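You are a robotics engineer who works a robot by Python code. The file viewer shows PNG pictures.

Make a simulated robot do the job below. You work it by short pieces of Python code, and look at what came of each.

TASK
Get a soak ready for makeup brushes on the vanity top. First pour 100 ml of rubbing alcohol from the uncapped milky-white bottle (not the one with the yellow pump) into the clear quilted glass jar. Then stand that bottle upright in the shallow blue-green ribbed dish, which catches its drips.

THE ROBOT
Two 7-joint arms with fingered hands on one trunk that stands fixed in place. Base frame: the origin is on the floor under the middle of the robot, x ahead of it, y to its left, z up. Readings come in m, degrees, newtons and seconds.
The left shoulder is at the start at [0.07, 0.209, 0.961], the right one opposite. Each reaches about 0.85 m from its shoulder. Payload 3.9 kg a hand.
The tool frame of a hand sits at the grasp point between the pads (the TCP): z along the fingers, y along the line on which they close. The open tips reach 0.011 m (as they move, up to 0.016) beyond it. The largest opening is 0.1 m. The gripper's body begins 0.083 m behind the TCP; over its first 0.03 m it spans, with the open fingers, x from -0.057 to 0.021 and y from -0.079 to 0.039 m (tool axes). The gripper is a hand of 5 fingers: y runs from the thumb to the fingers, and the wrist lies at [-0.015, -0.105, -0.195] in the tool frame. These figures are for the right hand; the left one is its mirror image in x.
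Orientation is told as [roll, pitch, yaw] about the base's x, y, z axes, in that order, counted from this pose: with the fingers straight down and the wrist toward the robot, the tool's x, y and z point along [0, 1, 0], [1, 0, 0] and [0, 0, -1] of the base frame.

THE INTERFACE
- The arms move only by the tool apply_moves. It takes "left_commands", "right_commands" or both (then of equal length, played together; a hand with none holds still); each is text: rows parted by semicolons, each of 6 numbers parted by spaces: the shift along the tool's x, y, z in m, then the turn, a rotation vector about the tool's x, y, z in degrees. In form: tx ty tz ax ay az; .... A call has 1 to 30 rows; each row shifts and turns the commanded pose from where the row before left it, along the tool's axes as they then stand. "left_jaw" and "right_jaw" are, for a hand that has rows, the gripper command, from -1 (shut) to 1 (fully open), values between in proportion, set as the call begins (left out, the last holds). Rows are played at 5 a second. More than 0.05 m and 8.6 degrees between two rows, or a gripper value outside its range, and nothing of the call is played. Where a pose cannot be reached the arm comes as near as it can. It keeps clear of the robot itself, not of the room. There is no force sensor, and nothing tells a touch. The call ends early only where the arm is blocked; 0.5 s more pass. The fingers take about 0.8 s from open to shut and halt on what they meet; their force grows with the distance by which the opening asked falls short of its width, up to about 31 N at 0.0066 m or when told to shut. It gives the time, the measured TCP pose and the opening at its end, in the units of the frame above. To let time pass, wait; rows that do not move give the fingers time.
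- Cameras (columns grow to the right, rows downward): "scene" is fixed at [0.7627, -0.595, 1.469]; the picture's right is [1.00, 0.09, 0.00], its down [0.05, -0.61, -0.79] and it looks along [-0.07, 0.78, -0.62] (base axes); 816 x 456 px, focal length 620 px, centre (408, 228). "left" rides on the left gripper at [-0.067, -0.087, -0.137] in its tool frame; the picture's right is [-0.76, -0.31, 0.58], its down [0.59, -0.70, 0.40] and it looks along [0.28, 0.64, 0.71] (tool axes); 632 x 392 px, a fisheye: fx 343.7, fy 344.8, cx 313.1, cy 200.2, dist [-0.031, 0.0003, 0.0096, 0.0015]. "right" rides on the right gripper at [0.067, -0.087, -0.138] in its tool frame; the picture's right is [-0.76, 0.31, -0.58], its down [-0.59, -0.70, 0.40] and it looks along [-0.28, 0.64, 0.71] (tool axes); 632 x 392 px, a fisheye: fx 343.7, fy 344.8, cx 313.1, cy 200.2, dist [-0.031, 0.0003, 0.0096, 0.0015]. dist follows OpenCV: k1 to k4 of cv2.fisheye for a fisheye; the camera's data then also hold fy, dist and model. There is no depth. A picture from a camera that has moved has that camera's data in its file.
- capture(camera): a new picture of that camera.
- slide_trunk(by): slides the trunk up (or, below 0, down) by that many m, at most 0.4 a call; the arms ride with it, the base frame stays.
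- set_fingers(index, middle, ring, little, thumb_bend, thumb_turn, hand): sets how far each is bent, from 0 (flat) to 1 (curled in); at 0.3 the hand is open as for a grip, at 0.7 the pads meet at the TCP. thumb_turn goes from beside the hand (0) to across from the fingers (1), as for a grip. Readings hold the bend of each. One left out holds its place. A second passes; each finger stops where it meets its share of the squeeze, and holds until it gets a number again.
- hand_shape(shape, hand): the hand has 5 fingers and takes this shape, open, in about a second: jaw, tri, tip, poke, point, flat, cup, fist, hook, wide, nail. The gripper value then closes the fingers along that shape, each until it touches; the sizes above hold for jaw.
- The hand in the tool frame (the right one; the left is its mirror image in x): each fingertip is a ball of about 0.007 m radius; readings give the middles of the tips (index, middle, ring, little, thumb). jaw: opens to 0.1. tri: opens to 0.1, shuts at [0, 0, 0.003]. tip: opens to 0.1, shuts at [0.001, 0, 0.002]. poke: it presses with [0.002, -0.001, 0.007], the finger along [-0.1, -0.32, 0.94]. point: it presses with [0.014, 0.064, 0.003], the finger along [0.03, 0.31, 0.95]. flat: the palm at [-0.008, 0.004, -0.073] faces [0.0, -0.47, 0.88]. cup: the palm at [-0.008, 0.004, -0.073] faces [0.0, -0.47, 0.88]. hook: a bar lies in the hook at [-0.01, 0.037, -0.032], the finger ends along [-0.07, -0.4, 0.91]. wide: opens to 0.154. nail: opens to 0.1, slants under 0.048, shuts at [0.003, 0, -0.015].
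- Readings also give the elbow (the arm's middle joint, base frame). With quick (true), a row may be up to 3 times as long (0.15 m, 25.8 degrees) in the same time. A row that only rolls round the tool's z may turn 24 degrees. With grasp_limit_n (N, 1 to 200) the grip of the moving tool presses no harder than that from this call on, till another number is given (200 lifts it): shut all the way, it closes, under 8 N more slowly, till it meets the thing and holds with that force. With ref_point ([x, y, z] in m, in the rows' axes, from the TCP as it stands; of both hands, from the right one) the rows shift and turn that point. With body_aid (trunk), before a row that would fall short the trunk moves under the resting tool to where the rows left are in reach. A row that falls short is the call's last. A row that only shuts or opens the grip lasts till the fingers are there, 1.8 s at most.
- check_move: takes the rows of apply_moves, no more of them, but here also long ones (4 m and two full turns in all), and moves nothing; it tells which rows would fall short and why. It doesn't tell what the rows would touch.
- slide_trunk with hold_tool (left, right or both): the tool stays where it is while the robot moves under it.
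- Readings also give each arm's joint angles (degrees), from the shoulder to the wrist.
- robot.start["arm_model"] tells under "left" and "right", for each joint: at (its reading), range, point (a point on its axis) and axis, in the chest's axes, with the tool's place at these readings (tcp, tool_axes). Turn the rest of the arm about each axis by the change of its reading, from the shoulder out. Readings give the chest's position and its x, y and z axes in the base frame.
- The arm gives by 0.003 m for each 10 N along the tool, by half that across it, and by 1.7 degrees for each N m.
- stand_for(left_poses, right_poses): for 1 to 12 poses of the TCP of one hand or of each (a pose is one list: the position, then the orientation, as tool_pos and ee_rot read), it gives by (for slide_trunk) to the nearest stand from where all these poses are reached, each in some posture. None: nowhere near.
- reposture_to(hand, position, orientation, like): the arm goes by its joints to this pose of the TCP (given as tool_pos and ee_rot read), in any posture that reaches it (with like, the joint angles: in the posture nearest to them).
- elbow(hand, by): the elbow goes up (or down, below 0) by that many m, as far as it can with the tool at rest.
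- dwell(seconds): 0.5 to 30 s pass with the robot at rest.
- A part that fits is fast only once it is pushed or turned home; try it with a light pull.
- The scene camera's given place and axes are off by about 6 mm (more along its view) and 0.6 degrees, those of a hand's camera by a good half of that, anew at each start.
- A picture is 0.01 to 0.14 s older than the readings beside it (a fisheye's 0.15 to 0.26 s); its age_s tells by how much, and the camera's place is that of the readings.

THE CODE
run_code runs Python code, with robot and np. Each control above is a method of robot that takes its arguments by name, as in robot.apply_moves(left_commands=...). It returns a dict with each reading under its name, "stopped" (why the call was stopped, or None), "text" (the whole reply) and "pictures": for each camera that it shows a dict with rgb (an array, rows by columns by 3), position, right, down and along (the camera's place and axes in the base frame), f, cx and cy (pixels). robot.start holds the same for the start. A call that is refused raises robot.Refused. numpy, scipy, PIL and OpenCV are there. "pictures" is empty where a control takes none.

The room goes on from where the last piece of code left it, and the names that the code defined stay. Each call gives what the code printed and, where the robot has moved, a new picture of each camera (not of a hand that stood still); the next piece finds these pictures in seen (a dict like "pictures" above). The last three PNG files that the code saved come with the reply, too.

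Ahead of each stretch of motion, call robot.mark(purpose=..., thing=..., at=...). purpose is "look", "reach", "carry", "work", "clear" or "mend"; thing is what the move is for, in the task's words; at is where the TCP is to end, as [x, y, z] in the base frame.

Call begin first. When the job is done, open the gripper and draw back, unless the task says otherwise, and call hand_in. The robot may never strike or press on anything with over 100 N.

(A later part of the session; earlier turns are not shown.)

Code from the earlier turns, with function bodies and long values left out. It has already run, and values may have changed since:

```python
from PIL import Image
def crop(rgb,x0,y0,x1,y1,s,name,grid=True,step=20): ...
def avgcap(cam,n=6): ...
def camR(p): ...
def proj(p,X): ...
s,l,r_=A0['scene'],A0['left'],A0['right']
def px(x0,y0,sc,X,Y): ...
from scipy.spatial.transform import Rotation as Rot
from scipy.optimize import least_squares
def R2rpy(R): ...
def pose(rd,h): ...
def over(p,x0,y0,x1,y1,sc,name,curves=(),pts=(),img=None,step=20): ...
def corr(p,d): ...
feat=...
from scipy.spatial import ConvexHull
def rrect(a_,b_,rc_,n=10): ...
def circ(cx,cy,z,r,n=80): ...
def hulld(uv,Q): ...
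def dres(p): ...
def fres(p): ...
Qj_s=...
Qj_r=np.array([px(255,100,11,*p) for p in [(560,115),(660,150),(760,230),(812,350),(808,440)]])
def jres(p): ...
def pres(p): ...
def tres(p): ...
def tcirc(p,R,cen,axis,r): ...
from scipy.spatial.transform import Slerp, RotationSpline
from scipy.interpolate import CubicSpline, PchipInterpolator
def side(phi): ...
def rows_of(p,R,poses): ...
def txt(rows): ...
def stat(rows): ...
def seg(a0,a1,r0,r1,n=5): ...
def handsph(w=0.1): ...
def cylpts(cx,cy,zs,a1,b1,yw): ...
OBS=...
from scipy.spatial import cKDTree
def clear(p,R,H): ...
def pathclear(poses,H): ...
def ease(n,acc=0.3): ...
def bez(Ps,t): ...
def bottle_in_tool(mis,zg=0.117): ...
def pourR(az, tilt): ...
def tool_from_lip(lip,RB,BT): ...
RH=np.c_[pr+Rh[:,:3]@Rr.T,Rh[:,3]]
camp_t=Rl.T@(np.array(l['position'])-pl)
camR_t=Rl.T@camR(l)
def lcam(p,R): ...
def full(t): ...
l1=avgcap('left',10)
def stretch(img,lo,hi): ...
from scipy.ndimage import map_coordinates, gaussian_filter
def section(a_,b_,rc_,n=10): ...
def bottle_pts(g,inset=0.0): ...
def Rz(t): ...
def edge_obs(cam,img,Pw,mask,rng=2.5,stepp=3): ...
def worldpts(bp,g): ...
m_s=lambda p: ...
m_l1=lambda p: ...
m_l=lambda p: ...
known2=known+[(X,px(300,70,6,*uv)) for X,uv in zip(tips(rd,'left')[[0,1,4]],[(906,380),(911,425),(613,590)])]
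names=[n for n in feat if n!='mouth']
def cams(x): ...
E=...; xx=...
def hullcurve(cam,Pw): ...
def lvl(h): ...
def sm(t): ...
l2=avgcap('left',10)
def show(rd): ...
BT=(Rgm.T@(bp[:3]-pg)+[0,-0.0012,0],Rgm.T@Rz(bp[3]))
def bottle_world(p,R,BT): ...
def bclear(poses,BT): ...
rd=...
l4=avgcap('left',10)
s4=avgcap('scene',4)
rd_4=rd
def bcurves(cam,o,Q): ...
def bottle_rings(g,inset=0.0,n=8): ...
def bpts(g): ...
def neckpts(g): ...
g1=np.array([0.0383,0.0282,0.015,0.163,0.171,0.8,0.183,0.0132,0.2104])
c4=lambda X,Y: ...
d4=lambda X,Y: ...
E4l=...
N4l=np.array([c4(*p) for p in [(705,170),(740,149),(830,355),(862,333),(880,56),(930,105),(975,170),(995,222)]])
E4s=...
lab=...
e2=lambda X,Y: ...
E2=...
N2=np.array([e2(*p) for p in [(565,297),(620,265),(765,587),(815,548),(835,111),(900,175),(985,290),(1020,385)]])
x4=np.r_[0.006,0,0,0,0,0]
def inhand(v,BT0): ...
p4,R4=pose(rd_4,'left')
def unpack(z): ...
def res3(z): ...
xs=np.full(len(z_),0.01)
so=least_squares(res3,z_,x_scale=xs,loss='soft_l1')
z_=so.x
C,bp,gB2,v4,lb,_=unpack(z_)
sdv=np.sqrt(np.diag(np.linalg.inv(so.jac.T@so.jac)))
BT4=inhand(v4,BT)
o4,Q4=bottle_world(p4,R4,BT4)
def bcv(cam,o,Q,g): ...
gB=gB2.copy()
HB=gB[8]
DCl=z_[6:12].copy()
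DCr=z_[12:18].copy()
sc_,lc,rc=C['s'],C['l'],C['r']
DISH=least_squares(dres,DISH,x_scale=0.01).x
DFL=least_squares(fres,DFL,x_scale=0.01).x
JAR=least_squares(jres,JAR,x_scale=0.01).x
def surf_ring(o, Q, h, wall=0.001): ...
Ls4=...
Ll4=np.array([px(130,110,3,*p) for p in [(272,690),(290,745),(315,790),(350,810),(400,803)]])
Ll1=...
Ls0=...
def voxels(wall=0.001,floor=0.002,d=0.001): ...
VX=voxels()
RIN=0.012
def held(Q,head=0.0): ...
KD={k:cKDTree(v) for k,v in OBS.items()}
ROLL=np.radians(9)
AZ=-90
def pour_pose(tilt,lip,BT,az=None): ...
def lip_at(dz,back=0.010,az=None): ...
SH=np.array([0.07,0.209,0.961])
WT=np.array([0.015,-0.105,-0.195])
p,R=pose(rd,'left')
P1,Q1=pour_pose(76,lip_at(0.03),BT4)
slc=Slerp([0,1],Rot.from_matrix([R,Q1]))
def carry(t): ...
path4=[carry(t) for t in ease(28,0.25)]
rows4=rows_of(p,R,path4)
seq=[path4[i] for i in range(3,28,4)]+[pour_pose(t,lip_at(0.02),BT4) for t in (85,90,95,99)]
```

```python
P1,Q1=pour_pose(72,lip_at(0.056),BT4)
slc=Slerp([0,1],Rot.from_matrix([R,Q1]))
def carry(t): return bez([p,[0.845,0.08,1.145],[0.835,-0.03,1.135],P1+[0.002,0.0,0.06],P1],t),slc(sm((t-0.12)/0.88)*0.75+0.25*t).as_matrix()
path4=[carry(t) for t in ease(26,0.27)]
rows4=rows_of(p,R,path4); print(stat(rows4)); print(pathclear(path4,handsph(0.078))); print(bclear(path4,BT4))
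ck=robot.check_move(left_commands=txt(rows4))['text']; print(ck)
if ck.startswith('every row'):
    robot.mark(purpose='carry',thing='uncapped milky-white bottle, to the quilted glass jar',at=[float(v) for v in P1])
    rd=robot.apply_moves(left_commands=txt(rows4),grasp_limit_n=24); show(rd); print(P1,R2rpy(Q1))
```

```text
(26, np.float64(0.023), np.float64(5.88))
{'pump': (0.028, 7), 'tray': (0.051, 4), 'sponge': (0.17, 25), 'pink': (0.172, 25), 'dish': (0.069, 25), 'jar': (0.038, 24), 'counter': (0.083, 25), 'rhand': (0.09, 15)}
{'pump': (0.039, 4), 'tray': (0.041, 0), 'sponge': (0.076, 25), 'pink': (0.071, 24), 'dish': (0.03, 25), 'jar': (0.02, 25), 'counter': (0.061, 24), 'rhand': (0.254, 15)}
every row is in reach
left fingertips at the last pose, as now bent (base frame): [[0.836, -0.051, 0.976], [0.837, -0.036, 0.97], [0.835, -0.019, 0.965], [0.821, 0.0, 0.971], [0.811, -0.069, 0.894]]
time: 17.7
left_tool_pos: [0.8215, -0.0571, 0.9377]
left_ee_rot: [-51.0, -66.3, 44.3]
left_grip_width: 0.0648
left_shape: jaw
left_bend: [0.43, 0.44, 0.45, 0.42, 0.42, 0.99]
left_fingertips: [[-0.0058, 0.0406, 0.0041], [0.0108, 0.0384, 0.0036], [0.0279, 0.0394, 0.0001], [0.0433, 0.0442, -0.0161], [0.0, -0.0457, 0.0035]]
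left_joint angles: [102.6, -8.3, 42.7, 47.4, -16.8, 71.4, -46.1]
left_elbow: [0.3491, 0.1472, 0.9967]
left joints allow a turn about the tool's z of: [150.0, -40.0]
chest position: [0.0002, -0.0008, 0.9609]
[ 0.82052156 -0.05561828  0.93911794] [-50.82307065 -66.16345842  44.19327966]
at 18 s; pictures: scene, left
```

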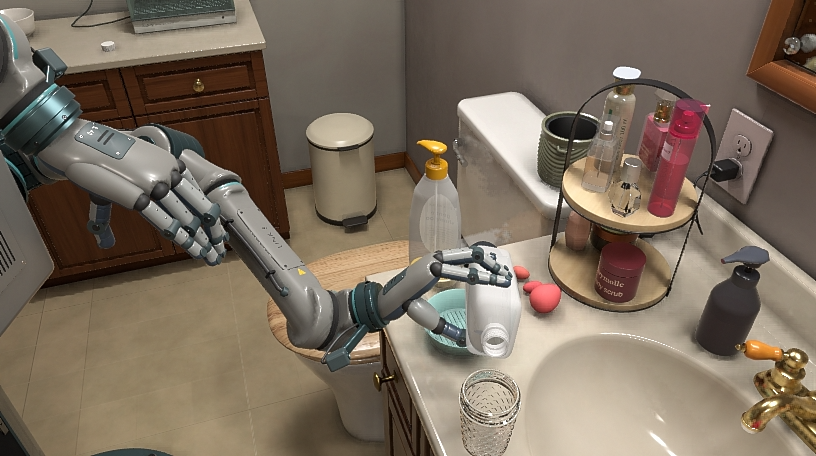

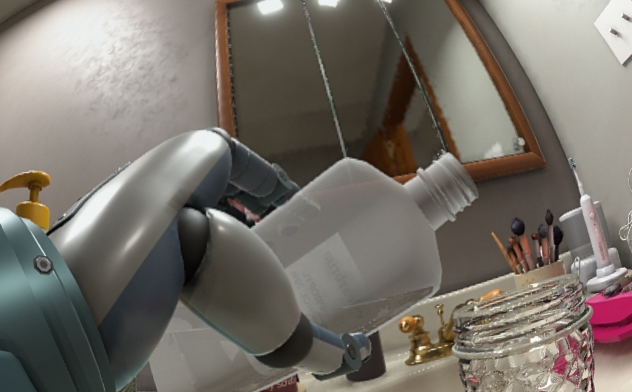

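```python
l5=avgcap('left',10); s5=avgcap('scene',4); r5=avgcap('right',12); l5c=corr(l5,DCl); r5c=corr(r5,DCr); rd_5=rd
p,R=pose(rd,'left'); o,Q=bottle_world(p,R,BT4)
jc=[circ(*JAR[:4]),circ(JAR[0],JAR[1],JAR[4],JAR[5]),(circ(JAR[0],JAR[1],0.842,0.029),(255,0,0))]
over(l5c,230,130,632,392,3,'a.png',curves=bcv(l5c,o,Q,gB)+jc)
over(sc_,420,230,560,456,5,'b.png',curves=bcv(sc_,o,Q,gB)+jc,img=s5['rgb'])
over(r5c,130,0,370,190,5,'c.png',curves=bcv(r5c,o,Q,gB)+jc)
```

```text
at 18 s; pictures: a.png, b.png, c.png
```

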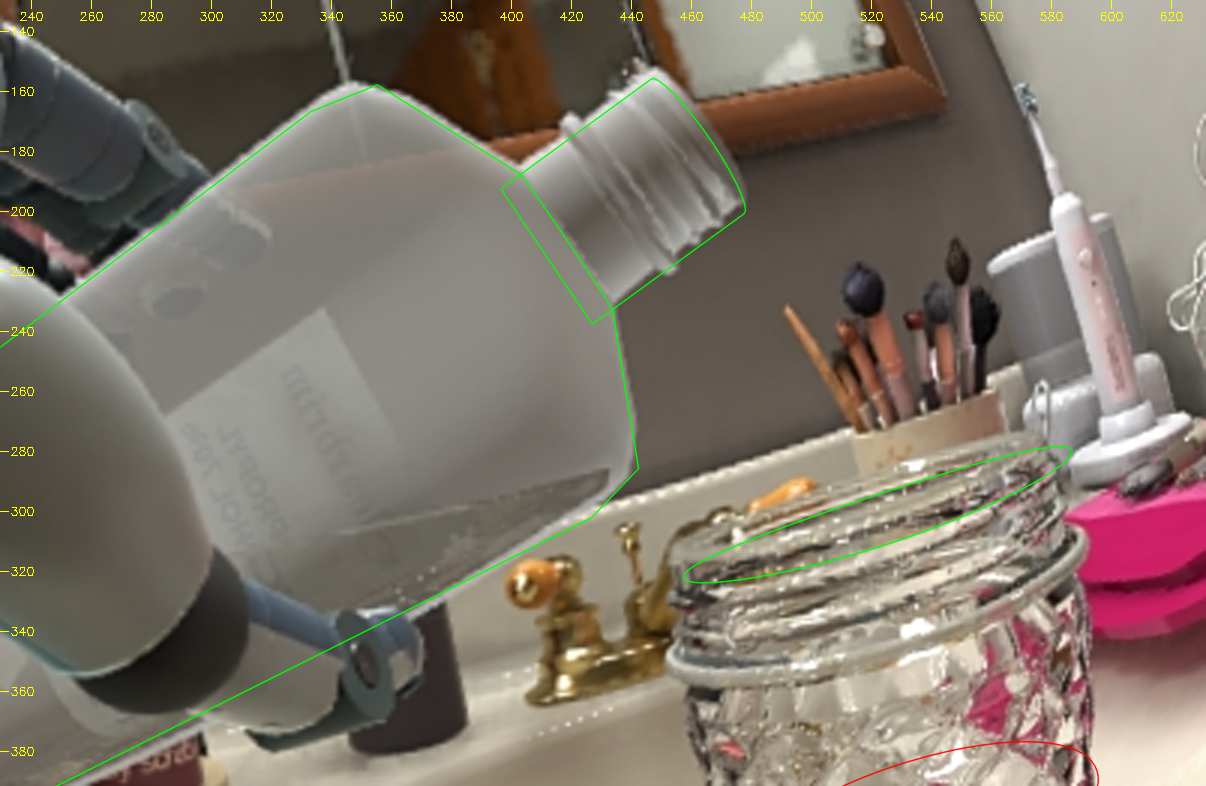

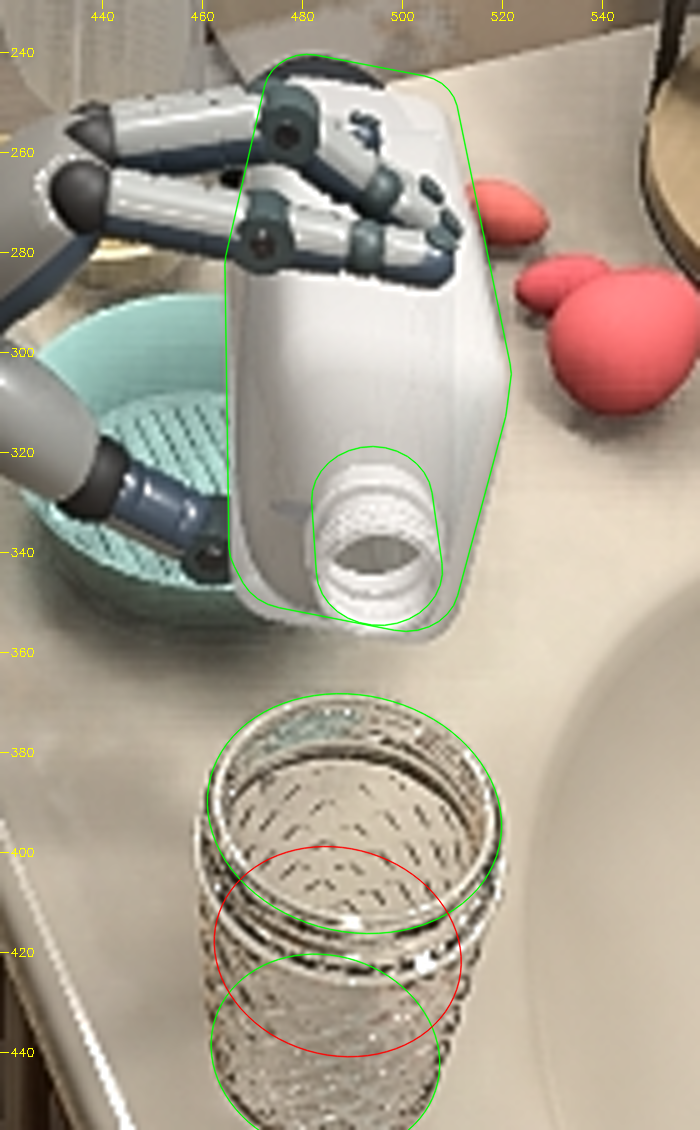

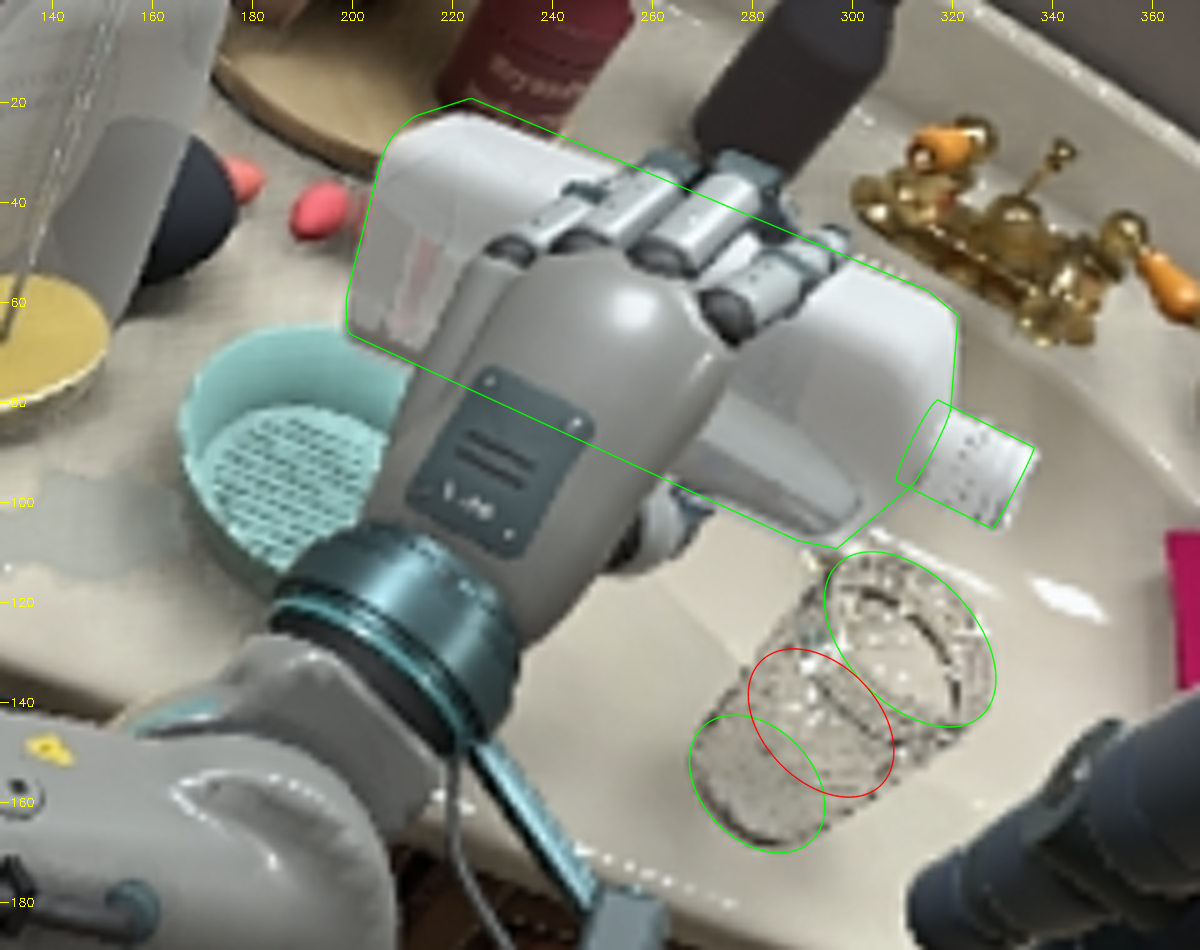

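```python
def inner_rings(wall=0.001,floor=0.002,n=10):
    a_,b_,rc_,h1,h2,k2,hn,rn,hb=gB; out=[]
    for z,k in ((floor,1),(h1,1),(h2,k2),(hn-wall,0),(hb,0)):
        P=section(rn+(a_-rn)*k-wall,rn+(b_-rn)*k-wall,rn+(rc_-rn)*k-wall,n); out.append(np.c_[P,np.full(len(P),z)])
    return out
IR=inner_rings()
def surf_poly(o,Q,zl,body=True):
    Rs=[r@Q.T+o for r in (IR[:4] if body else IR)]; segs=[(A,B) for A,B in zip(Rs[:-1],Rs[1:])]+[(A[:-1],A[1:]) for A in Rs]; P=[]
    for A,B in segs:
        m=(A[:,2]-zl)*(B[:,2]-zl)<0; t=(zl-A[m,2])/(B[m,2]-A[m,2]); P.append(A[m]+t[:,None]*(B[m]-A[m]))
    P=np.vstack(P); h=ConvexHull(P[:,:2]); return P[np.r_[h.vertices,h.vertices[0]]]
def vol_at(o,Q,zl): return (VX@Q[2]+o[2]<zl).sum()/1000
def level_for(o,Q,V): return np.partition(VX@Q[2],int(V*1000))[int(V*1000)]+o[2]
c5=lambda X,Y: px(230,130,3,X,Y)
def edge_pts(cam,img,Pw,mask,rng=3.5,st=5): return edge_obs(cam,img,Pw,mask,rng,st)
def fit_inhand(p,R,BT0,views,iters=2,prior=(0.003,2.0),labs=None):
    v=np.zeros(6); B=bpts(gB); N=neckpts(gB)
    for it in range(iters):
        o,Q=bottle_world(p,R,inhand(v,BT0)); Es=[]
        for cam,img,mb,mn,sig,rng in views:
            Es.append((edge_obs(cam,img,B@Q.T+o,mb,rng if it==0 else 2,4),edge_obs(cam,img,N@Q.T+o,mn,rng if it==0 else 2,3) if mn else []))
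        def f(v):
            o,Q=bottle_world(p,R,inhand(v,BT0)); out=list(v[:3]/prior[0])+list(v[3:]/np.radians(prior[1]))
            for (cam,img,mb,mn,sig,rng),(Eb,En) in zip(views,Es):
                if len(Eb): out+=list(hulld(proj(cam,B@Q.T+o),Eb)/sig)
                if len(En): out+=list(hulld(proj(cam,N@Q.T+o),En)/sig)
            if labs is not None: out+=list(((proj(views[0][0],np.array([[lb[0],lb[1],lb[2]],[-lb[0],lb[1],lb[2]]])[:len(labs)]@Q.T+o)-labs)/0.6).ravel())
            return np.array(out)
        so=least_squares(f,v,x_scale=0.01,loss='soft_l1'); v=so.x
    print('dpose mm',np.round(v[:3]*1000,1),'deg',np.round(np.degrees(v[3:]),2),'rms',round(np.sqrt(np.mean(so.fun**2)),2),[(len(a1),len(b1)) for a1,b1 in Es])
    return inhand(v,BT0)
mlb=lambda q: (q[0]>262 and q[1]<235 and q[0]<398) or (q[0]>374 and q[1]>240 and q[1]<335) or (q[0]<165 and 345<q[1]<388) or (255<q[0]<292 and 365<q[1]<388)
mln=lambda q: (407<q[0]<416 and q[1]<190) or (437<q[0]<447 and q[1]>215) or (q[0]>451 and 156<q[1]<195)
msb=lambda q: (q[0]>505 and q[1]<350) or (q[1]>290 and q[0]<470 and not 326<q[1]<348) or q[1]>350 or (q[1]<255 and q[0]>490)
mrb=lambda q: q[0]<209 and q[1]<70 or (q[0]<243 and q[1]<35) or (q[0]>300 and q[1]<76) or (q[0]>274 and q[0]<306 and q[1]>98)
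mrn=lambda q: q[0]>318
BT5=fit_inhand(p,R,BT4,[(l5c,l5['f32'],mlb,mln,1.0,4),(sc_,s5['f32'],msb,None,1.0,3),(r5c,r5['f32'],mrb,mrn,1.0,3)],labs=np.array([c5(325,308)]))
o,Q=bottle_world(p,R,BT5); print('tilt',np.degrees(np.arccos(Q[2,2])),'mouth',o+Q@[0,0,HB])
cvs=[(surf_poly(o,Q,level_for(o,Q,V)),col) for V,col in ((255,(255,0,0)),(155,(0,160,255)))]
i1=over(l5c,230,250,450,392,5,None,curves=cvs+bcv(l5c,o,Q,gB),img=stretch(l5['f32'],50,190))
i2=over(l5c,230,250,450,392,5,None,img=stretch(l5['f32'],50,190))
Image.fromarray(np.vstack([i1,i2])).save('a.png')
over(r5c,190,10,345,130,7,'b.png',curves=cvs+bcv(r5c,o,Q,gB))
crop(l5['rgb'],440,255,610,392,7,'c.png',step=10)
```

```text
dpose mm [-1.5 -3.4 -2.9] deg [-0.81  0.78 -1.35] rms 0.83 [(82, 22), (38, 0), (38, 17)]
tilt 70.91640121638162 mouth [ 0.8249521  -0.13822945  0.96210855]
at 18 s; pictures: a.png, b.png, c.png
```

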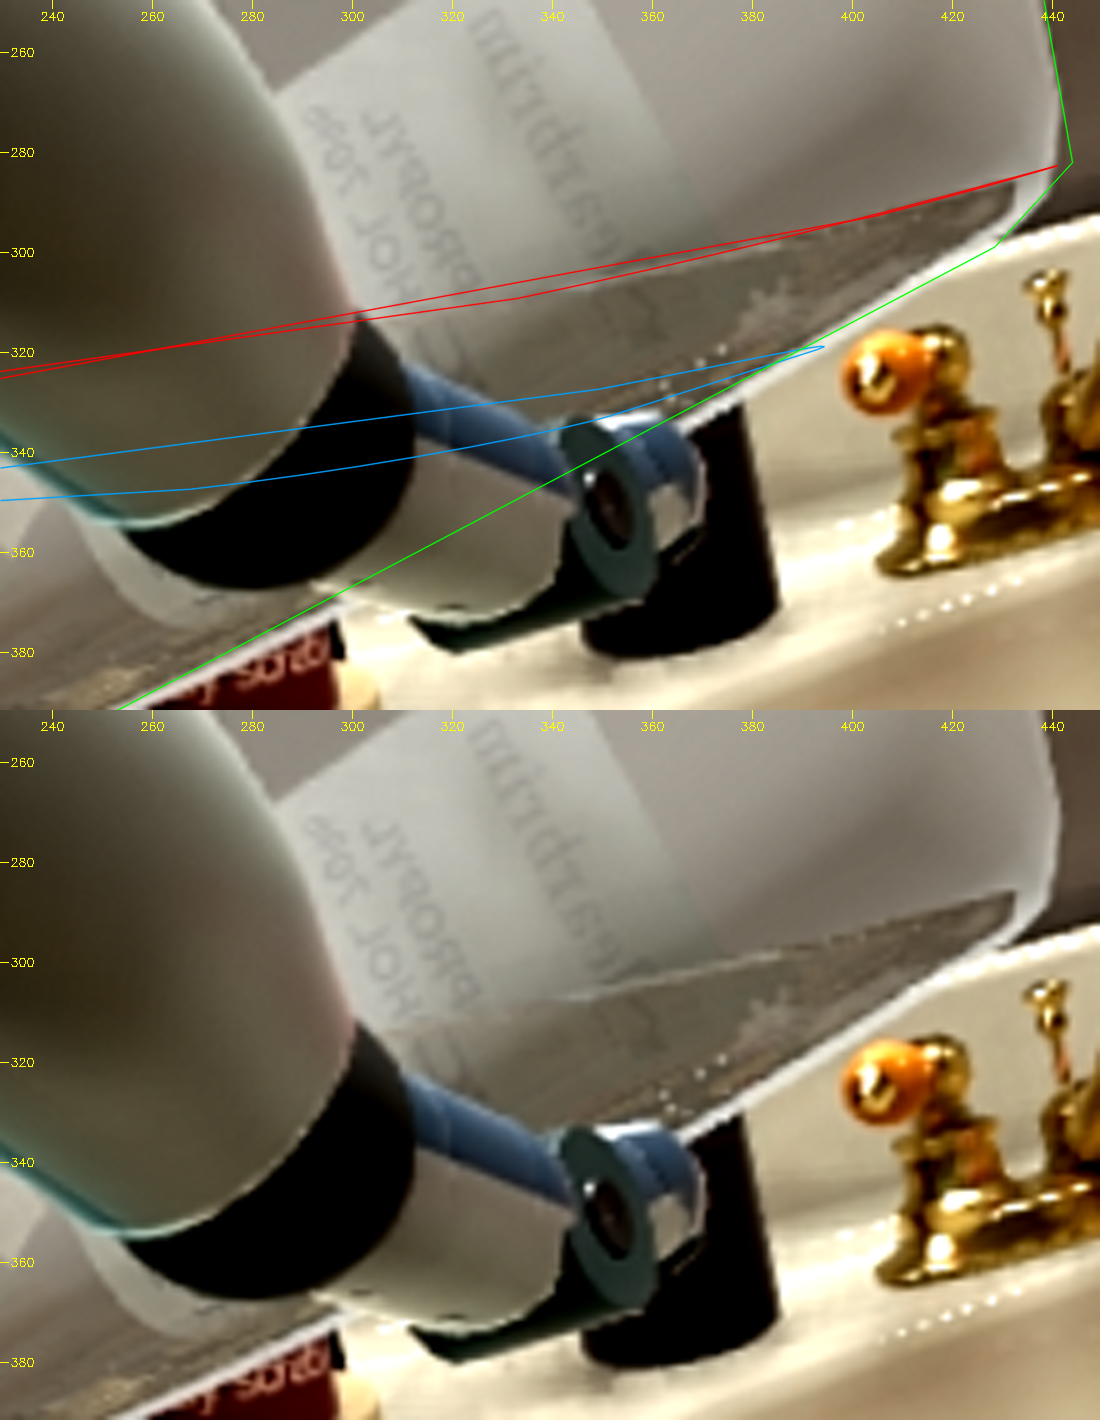

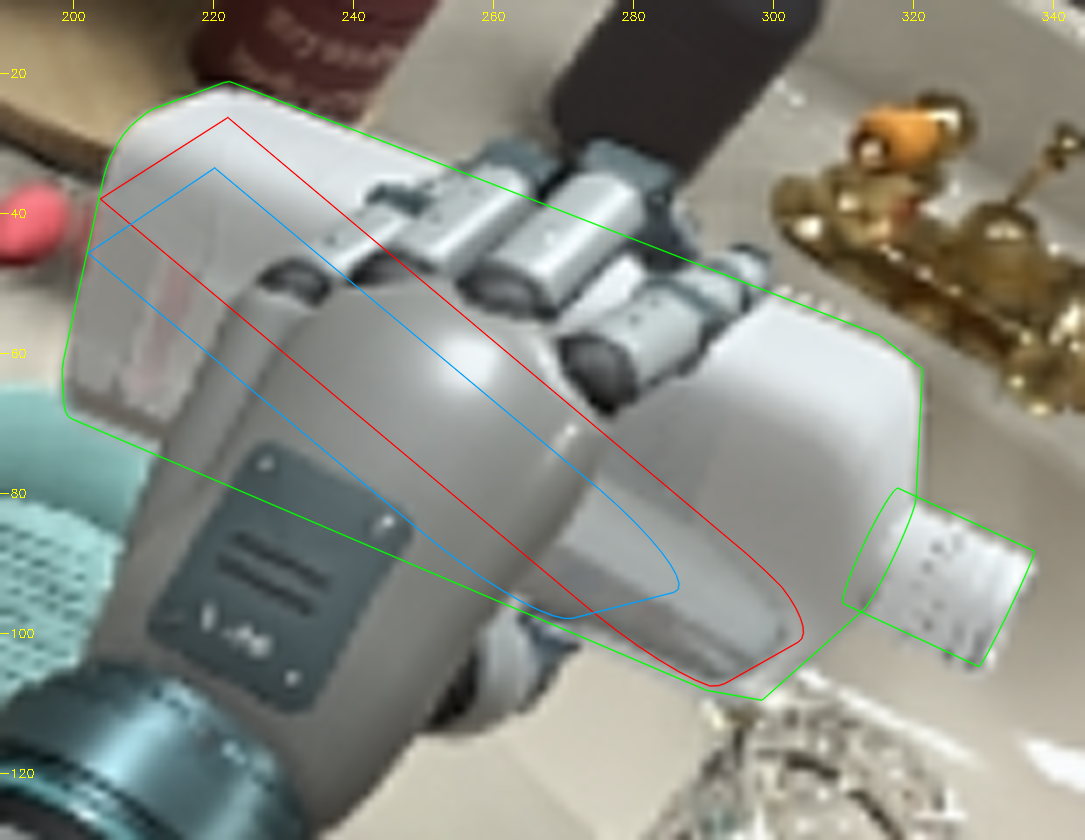

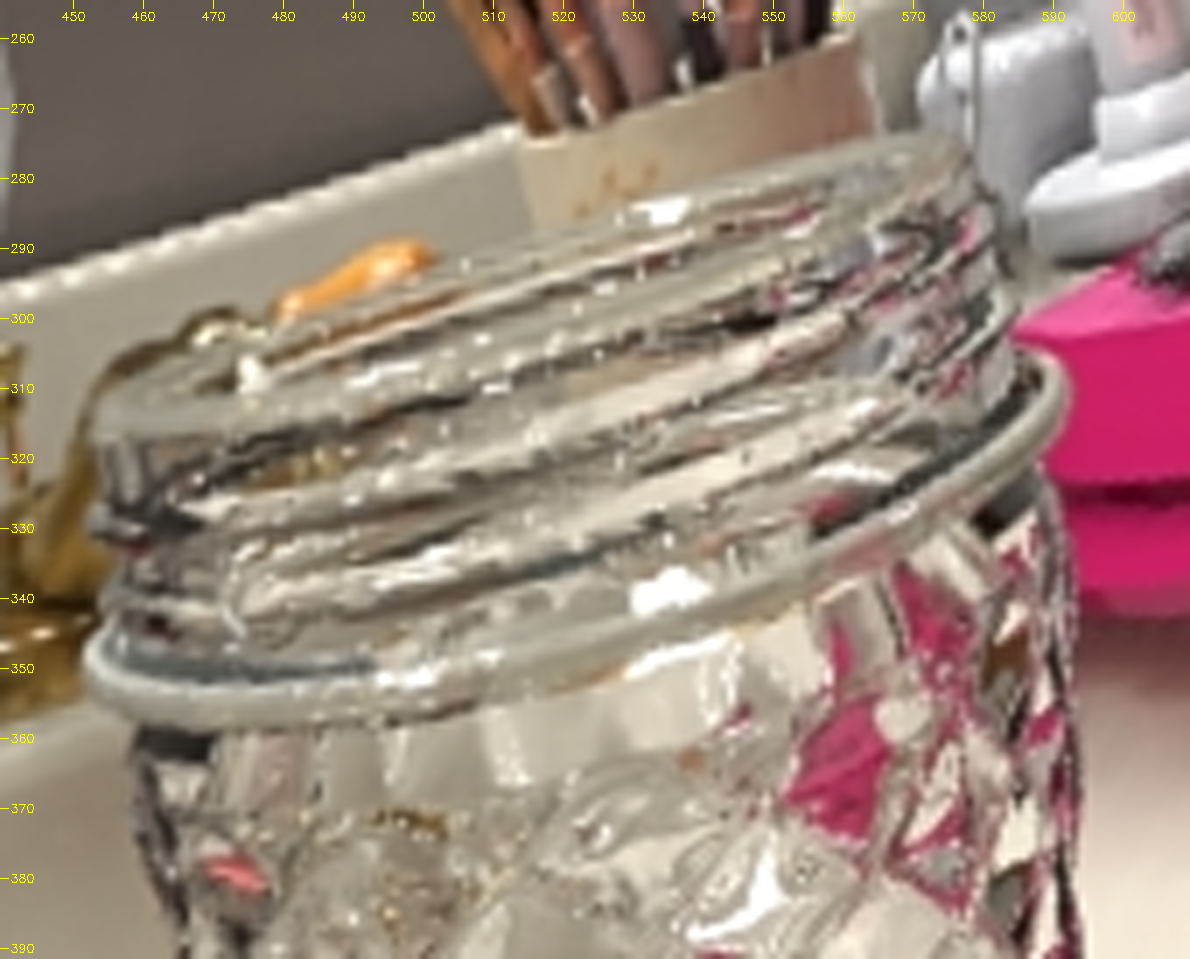

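```python
def cropim(img,x0,y0,x1,y1,sc):
    crop(img,x0,y0,x1,y1,sc,'tmp.jpg',step=10); return np.array(Image.open('tmp.jpg'))
crop(stretch(l5['f32'],70,200),370,268,450,335,14,'a.png',step=10)
crop(stretch(l4['f32'],110,200),205,335,300,392,12,'b.png',step=10)
crop(stretch(s5['f32'],150,255),470,312,525,362,18,'c.png',step=10)
# profiles across the lower wall
n_=np.array([0.48,0.877]); t_=np.array([0.877,-0.48])
for P0_ in ([415,311],[400,319],[385,327],[275,381]):
    o_=np.arange(-7,5.1,1.0); pr_=np.mean([map_coordinates(l5['f32'].mean(2),[(P0_+o_[:,None]*n_+k*t_)[:,1],(P0_+o_[:,None]*n_+k*t_)[:,0]],order=1) for k in range(-3,4)],0)
    print(P0_,np.round(pr_))
```

```text
[415, 311] [134. 169. 177. 170. 154. 146. 145. 145. 145. 144. 133. 113. 112.]
[400, 319] [107. 117. 151. 173. 171. 155. 145. 149. 157. 160. 165. 162. 156.]
[385, 327] [102.  96. 108. 149. 173. 172. 158. 149. 148. 148. 149. 150. 151.]
[275, 381] [109. 101.  95.  98. 105. 107. 117. 143. 163. 149. 102.  73.  72.]
at 18 s; pictures: a.png, b.png, c.png
```

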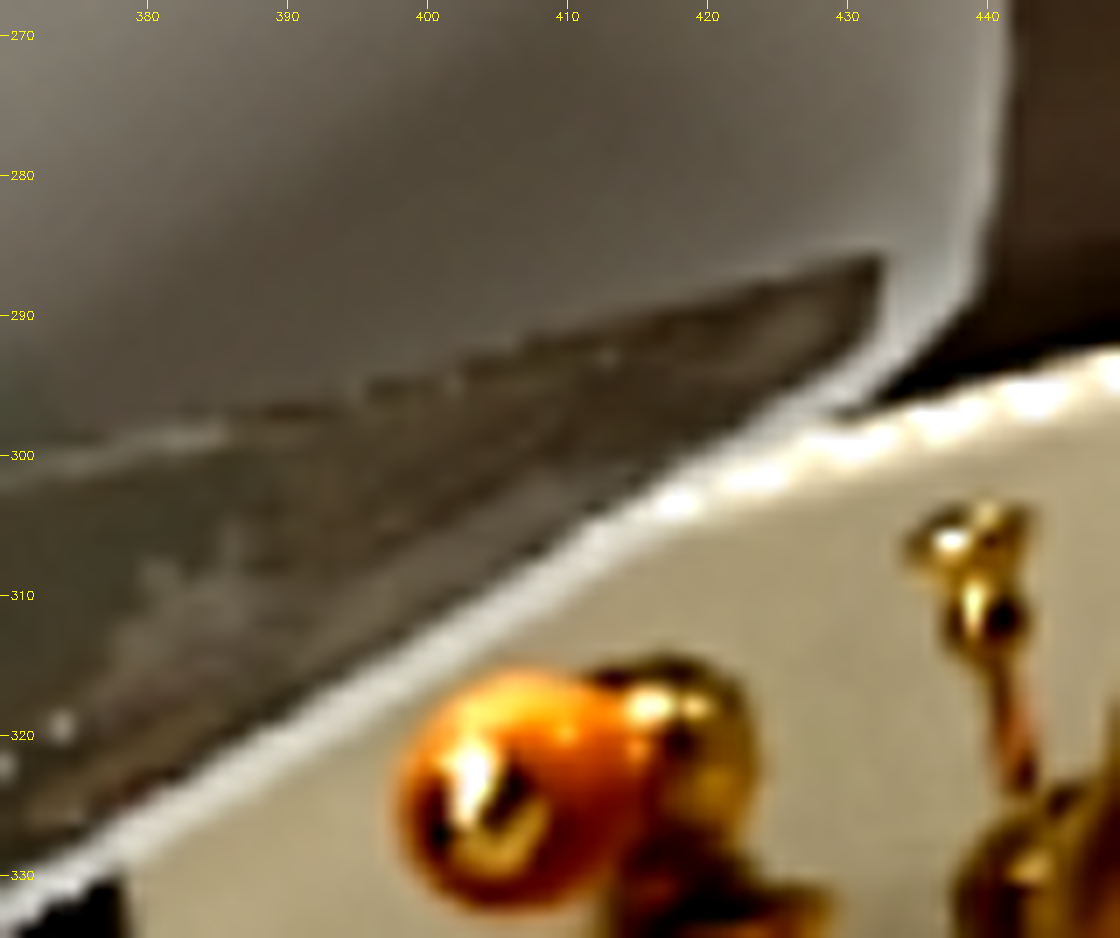

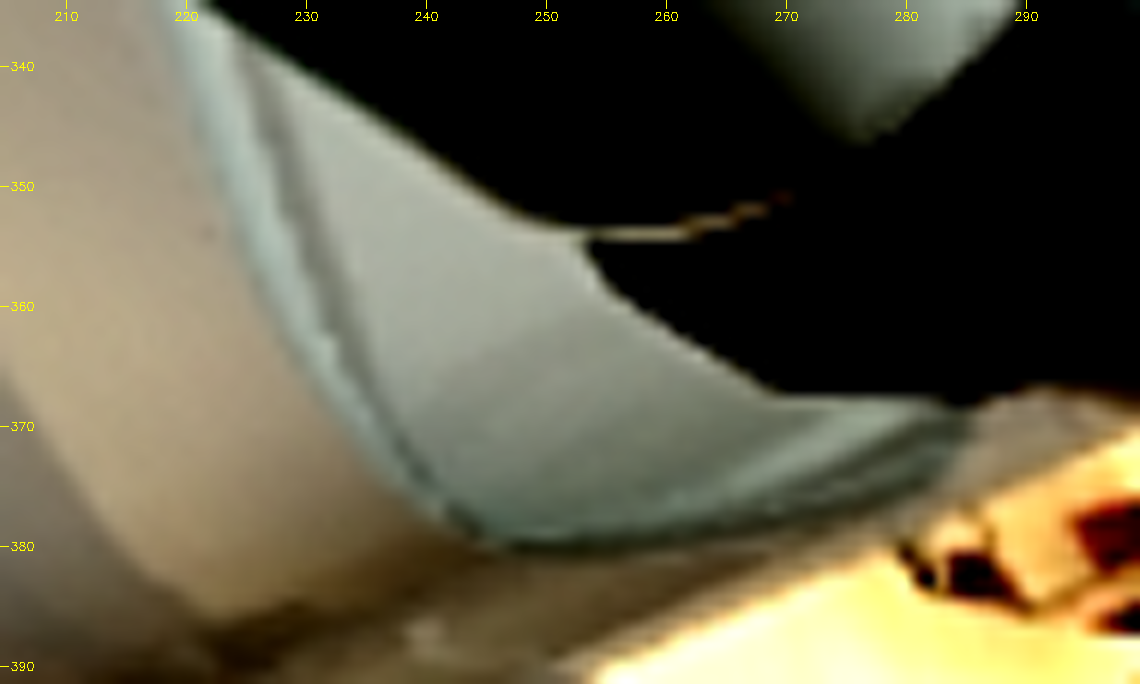

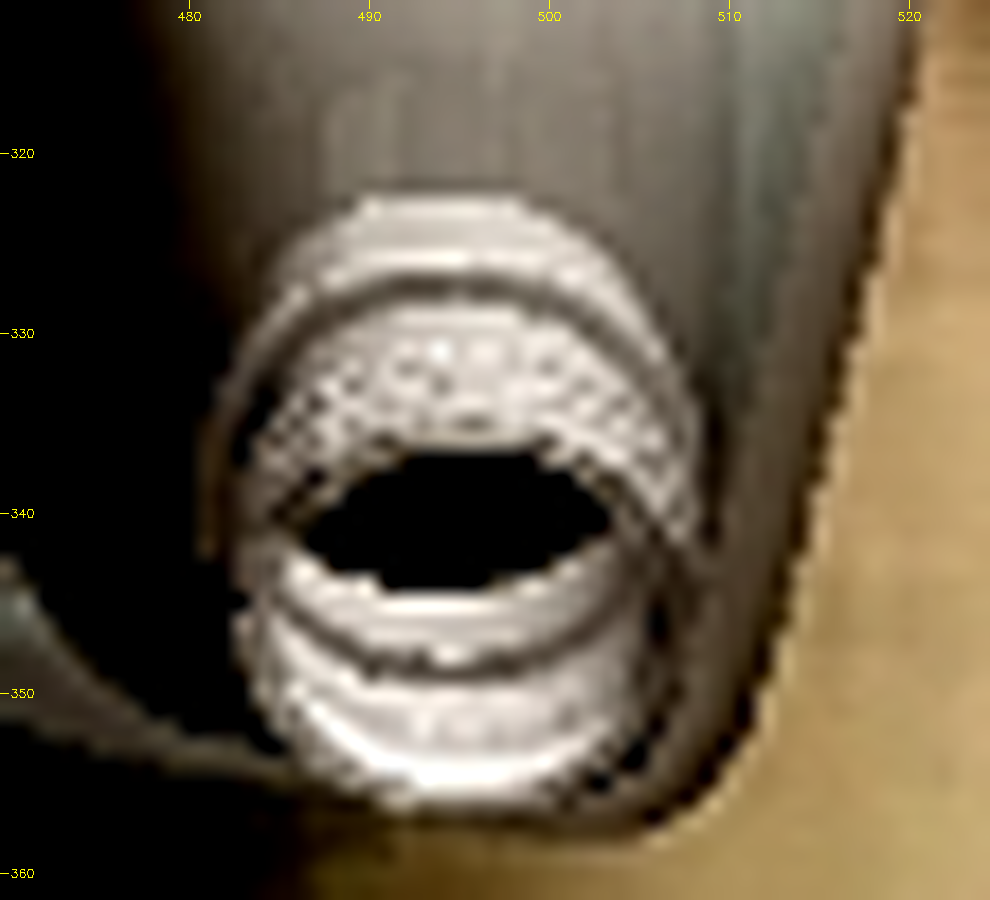

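```python
j5=lambda X,Y: px(440,255,7,X,Y)
Qj_5=np.array([j5(*p) for p in [(92,420),(140,375),(300,305),(480,238),(700,178),(880,136),(950,135),(965,160),(860,230),(700,305),(480,375),(250,430),(130,440)]])
def jres2(v):
    Cc=circ(*v); return np.r_[hulld(proj(sc_,Cc),Qj_s)/1.0,hulld(proj(rc,Cc),Qj_r)/1.0,hulld(proj(l5c,Cc),Qj_5)/2.5]
f=least_squares(jres2,JAR[:4],x_scale=0.01); print(f.x,np.round(f.fun,1)); JAR[:4]=f.x
OBS['jar']=np.vstack([circ(JAR[0],JAR[1],z,0.035,120) for z in np.linspace(0.8,JAR[2],24)]); KD['jar']=cKDTree(OBS['jar'])
p,R=pose(rd,'left'); o,Q=bottle_world(p,R,BT5); t0=np.degrees(np.arccos(Q[2,2]))
Pf=Q@Rz(ROLL); lip0=o+Pf@np.array([-RIN,0,HB]); print('lip',lip0,'tilt',t0,'az',np.degrees(np.arctan2(Q[1,2],Q[0,2])))
LIP=lip_at(0.020,0.011)
Pa,Qa=pour_pose(t0,lip0,BT5); dR=Rot.from_matrix(R@Qa.T).as_rotvec()
def pourpath(t1,n):
    out=[]
    tt=PchipInterpolator([0,0.12,0.5,0.9,1.0],[t0,t0+1.8,85.5,t1-0.3,t1])
    for i in range(1,n+1):
        u=i/n; w=sm(u/0.62); P,Q_=pour_pose(float(tt(u)),lip0*(1-w)+LIP*w,BT5)
        out.append((P+(p-Pa)*(1-w),Rot.from_rotvec(dR*(1-w)).as_matrix()@Q_))
    return out
path5=pourpath(92,18); rows5=rows_of(p,R,path5); print(stat(rows5),bclear(path5,BT5),pathclear(path5,handsph(0.078)))
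ck=robot.check_move(left_commands=txt(rows5))['text']; print(ck)
if ck.startswith('every row') and bclear(path5,BT5)['jar'][0]>0.007:
    robot.mark(purpose='work',thing='pour 100 ml of rubbing alcohol into the quilted glass jar',at=[float(v) for v in path5[-1][0]])
    rd=robot.apply_moves(left_commands=txt(rows5)); show(rd); print(path5[-1][0],R2rpy(path5[-1][1]))
    SEQ=[]
    for i in range(6):
        q=robot.capture(camera='left'); SEQ.append(q); print(q['text'][:80].replace('\n',' | '))
    Image.fromarray(np.vstack([np.hstack([q['pictures']['left']['rgb'][130:392,280:632] for q in SEQ[k:k+3]]) for k in (0,3)])).save('a.png')
```

```text
[ 0.82363261 -0.15135039  0.89729433  0.03294438] [ 0.2 -1.6 -1.3 -0.9 -0.3 -0.1 -0.2  0.3  0.5  0.7  0.7  0.7 -0.5 -1.
 -0.7 -1.6 -1.4  2.6  1.8  1.7  1.9  1.1  0.4 -0.5 -1.1 -0.3  0.2  0.2
  0.4  1. ]
lip [ 0.82513276 -0.14214994  0.95076848] tilt 70.91640121638162 az -88.9078004675298
(18, np.float64(0.0016), np.float64(2.23)) {'pump': (0.052, 17), 'tray': (0.108, 11), 'sponge': (0.069, 7), 'pink': (0.073, 3), 'dish': (0.029, 0), 'jar': (0.01, 10), 'counter': (0.06, 0), 'rhand': (0.276, 0)} {'pump': (0.1, 0), 'tray': (0.169, 0), 'sponge': (0.169, 9), 'pink': (0.16, 10), 'dish': (0.052, 9), 'jar': (0.038, 0), 'counter': (0.075, 9), 'rhand': (0.168, 0)}
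every row is in reach
left fingertips at the last pose, as now bent (base frame): [[0.837, -0.065, 0.972], [0.838, -0.048, 0.972], [0.836, -0.031, 0.974], [0.823, -0.015, 0.984], [0.811, -0.053, 0.891]]
time: 21.3
left_tool_pos: [0.822, -0.0562, 0.9334]
left_ee_rot: [8.1, -71.8, -12.5]
left_grip_width: 0.0626
left_shape: jaw
left_bend: [0.44, 0.44, 0.45, 0.33, 0.43, 0.97]
left_fingertips: [[-0.0058, 0.0406, 0.0041], [0.0108, 0.0384, 0.0036], [0.0275, 0.038, -0.0002], [0.0429, 0.0524, -0.0199], [-0.0035, -0.0448, 0.0039]]
left_joint angles: [107.1, -6.1, 38.9, 52.8, -18.2, 64.3, -57.0]
left_elbow: [0.3504, 0.1583, 1.0206]
left joints allow a turn about the tool's z of: [120.0, -50.0]
chest position: [-0.0002, 0.0005, 0.9595]
[ 0.82175832 -0.05624328  0.93573217] [  8.91324954 -71.94117379 -13.5310357 ]
taken
taken
taken
taken
taken
taken
at 23 s; pictures: scene, left, a.png
```

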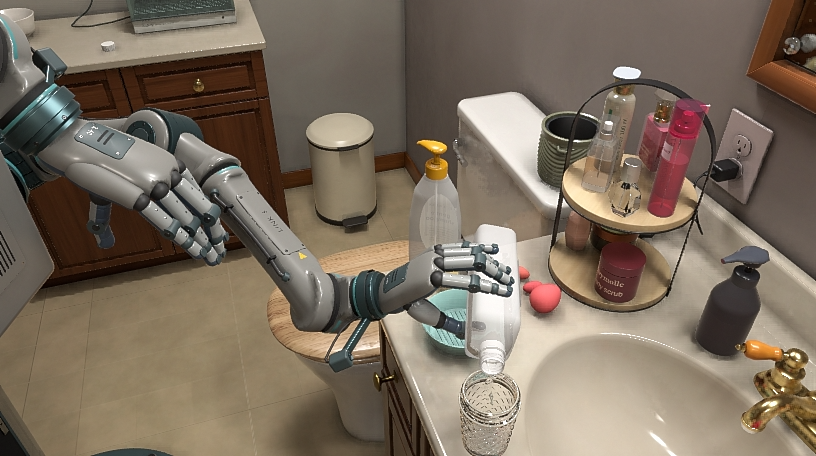

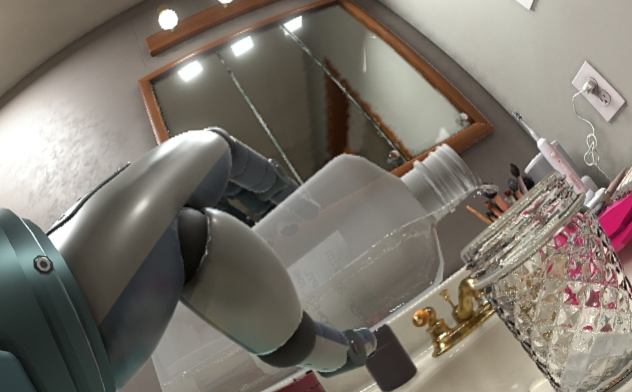

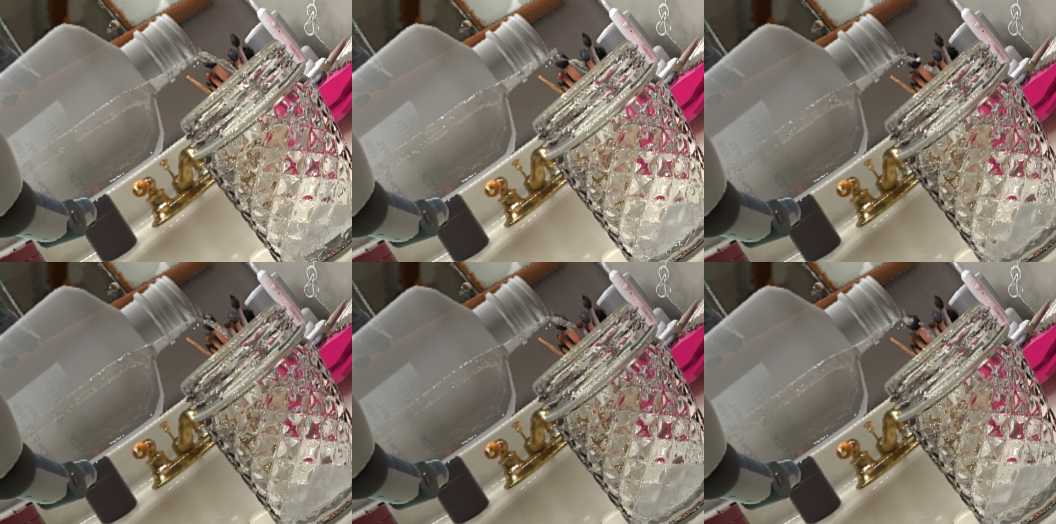

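```python
l6=avgcap('left',3); s6=avgcap('scene',1); r6=avgcap('right',2)
def tool_from_lcam(q):
    R=camR(q)@camR_t.T; u,_,vt=np.linalg.svd(R); R=u@vt; return np.array(q['position'])-R@camp_t,R
p,R=tool_from_lcam(l6); print(p,R2rpy(R)); l6c=corr(l6,DCl); r6c=corr(r6,DCr)
o,Q=bottle_world(p,R,BT5)
over(l6c,230,120,632,392,3,'a.png',curves=bcv(l6c,o,Q,gB)+[circ(*JAR[:4])])
over(sc_,420,210,560,456,5,'b.png',curves=bcv(sc_,o,Q,gB))
over(r6c,170,0,370,190,5,'c.png',curves=bcv(r6c,o,Q,gB))
```

```text
[ 0.8208664  -0.05447926  0.93707835] [  8.70984863 -71.90627161 -12.89670424]
at 28 s; pictures: a.png, b.png, c.png
```

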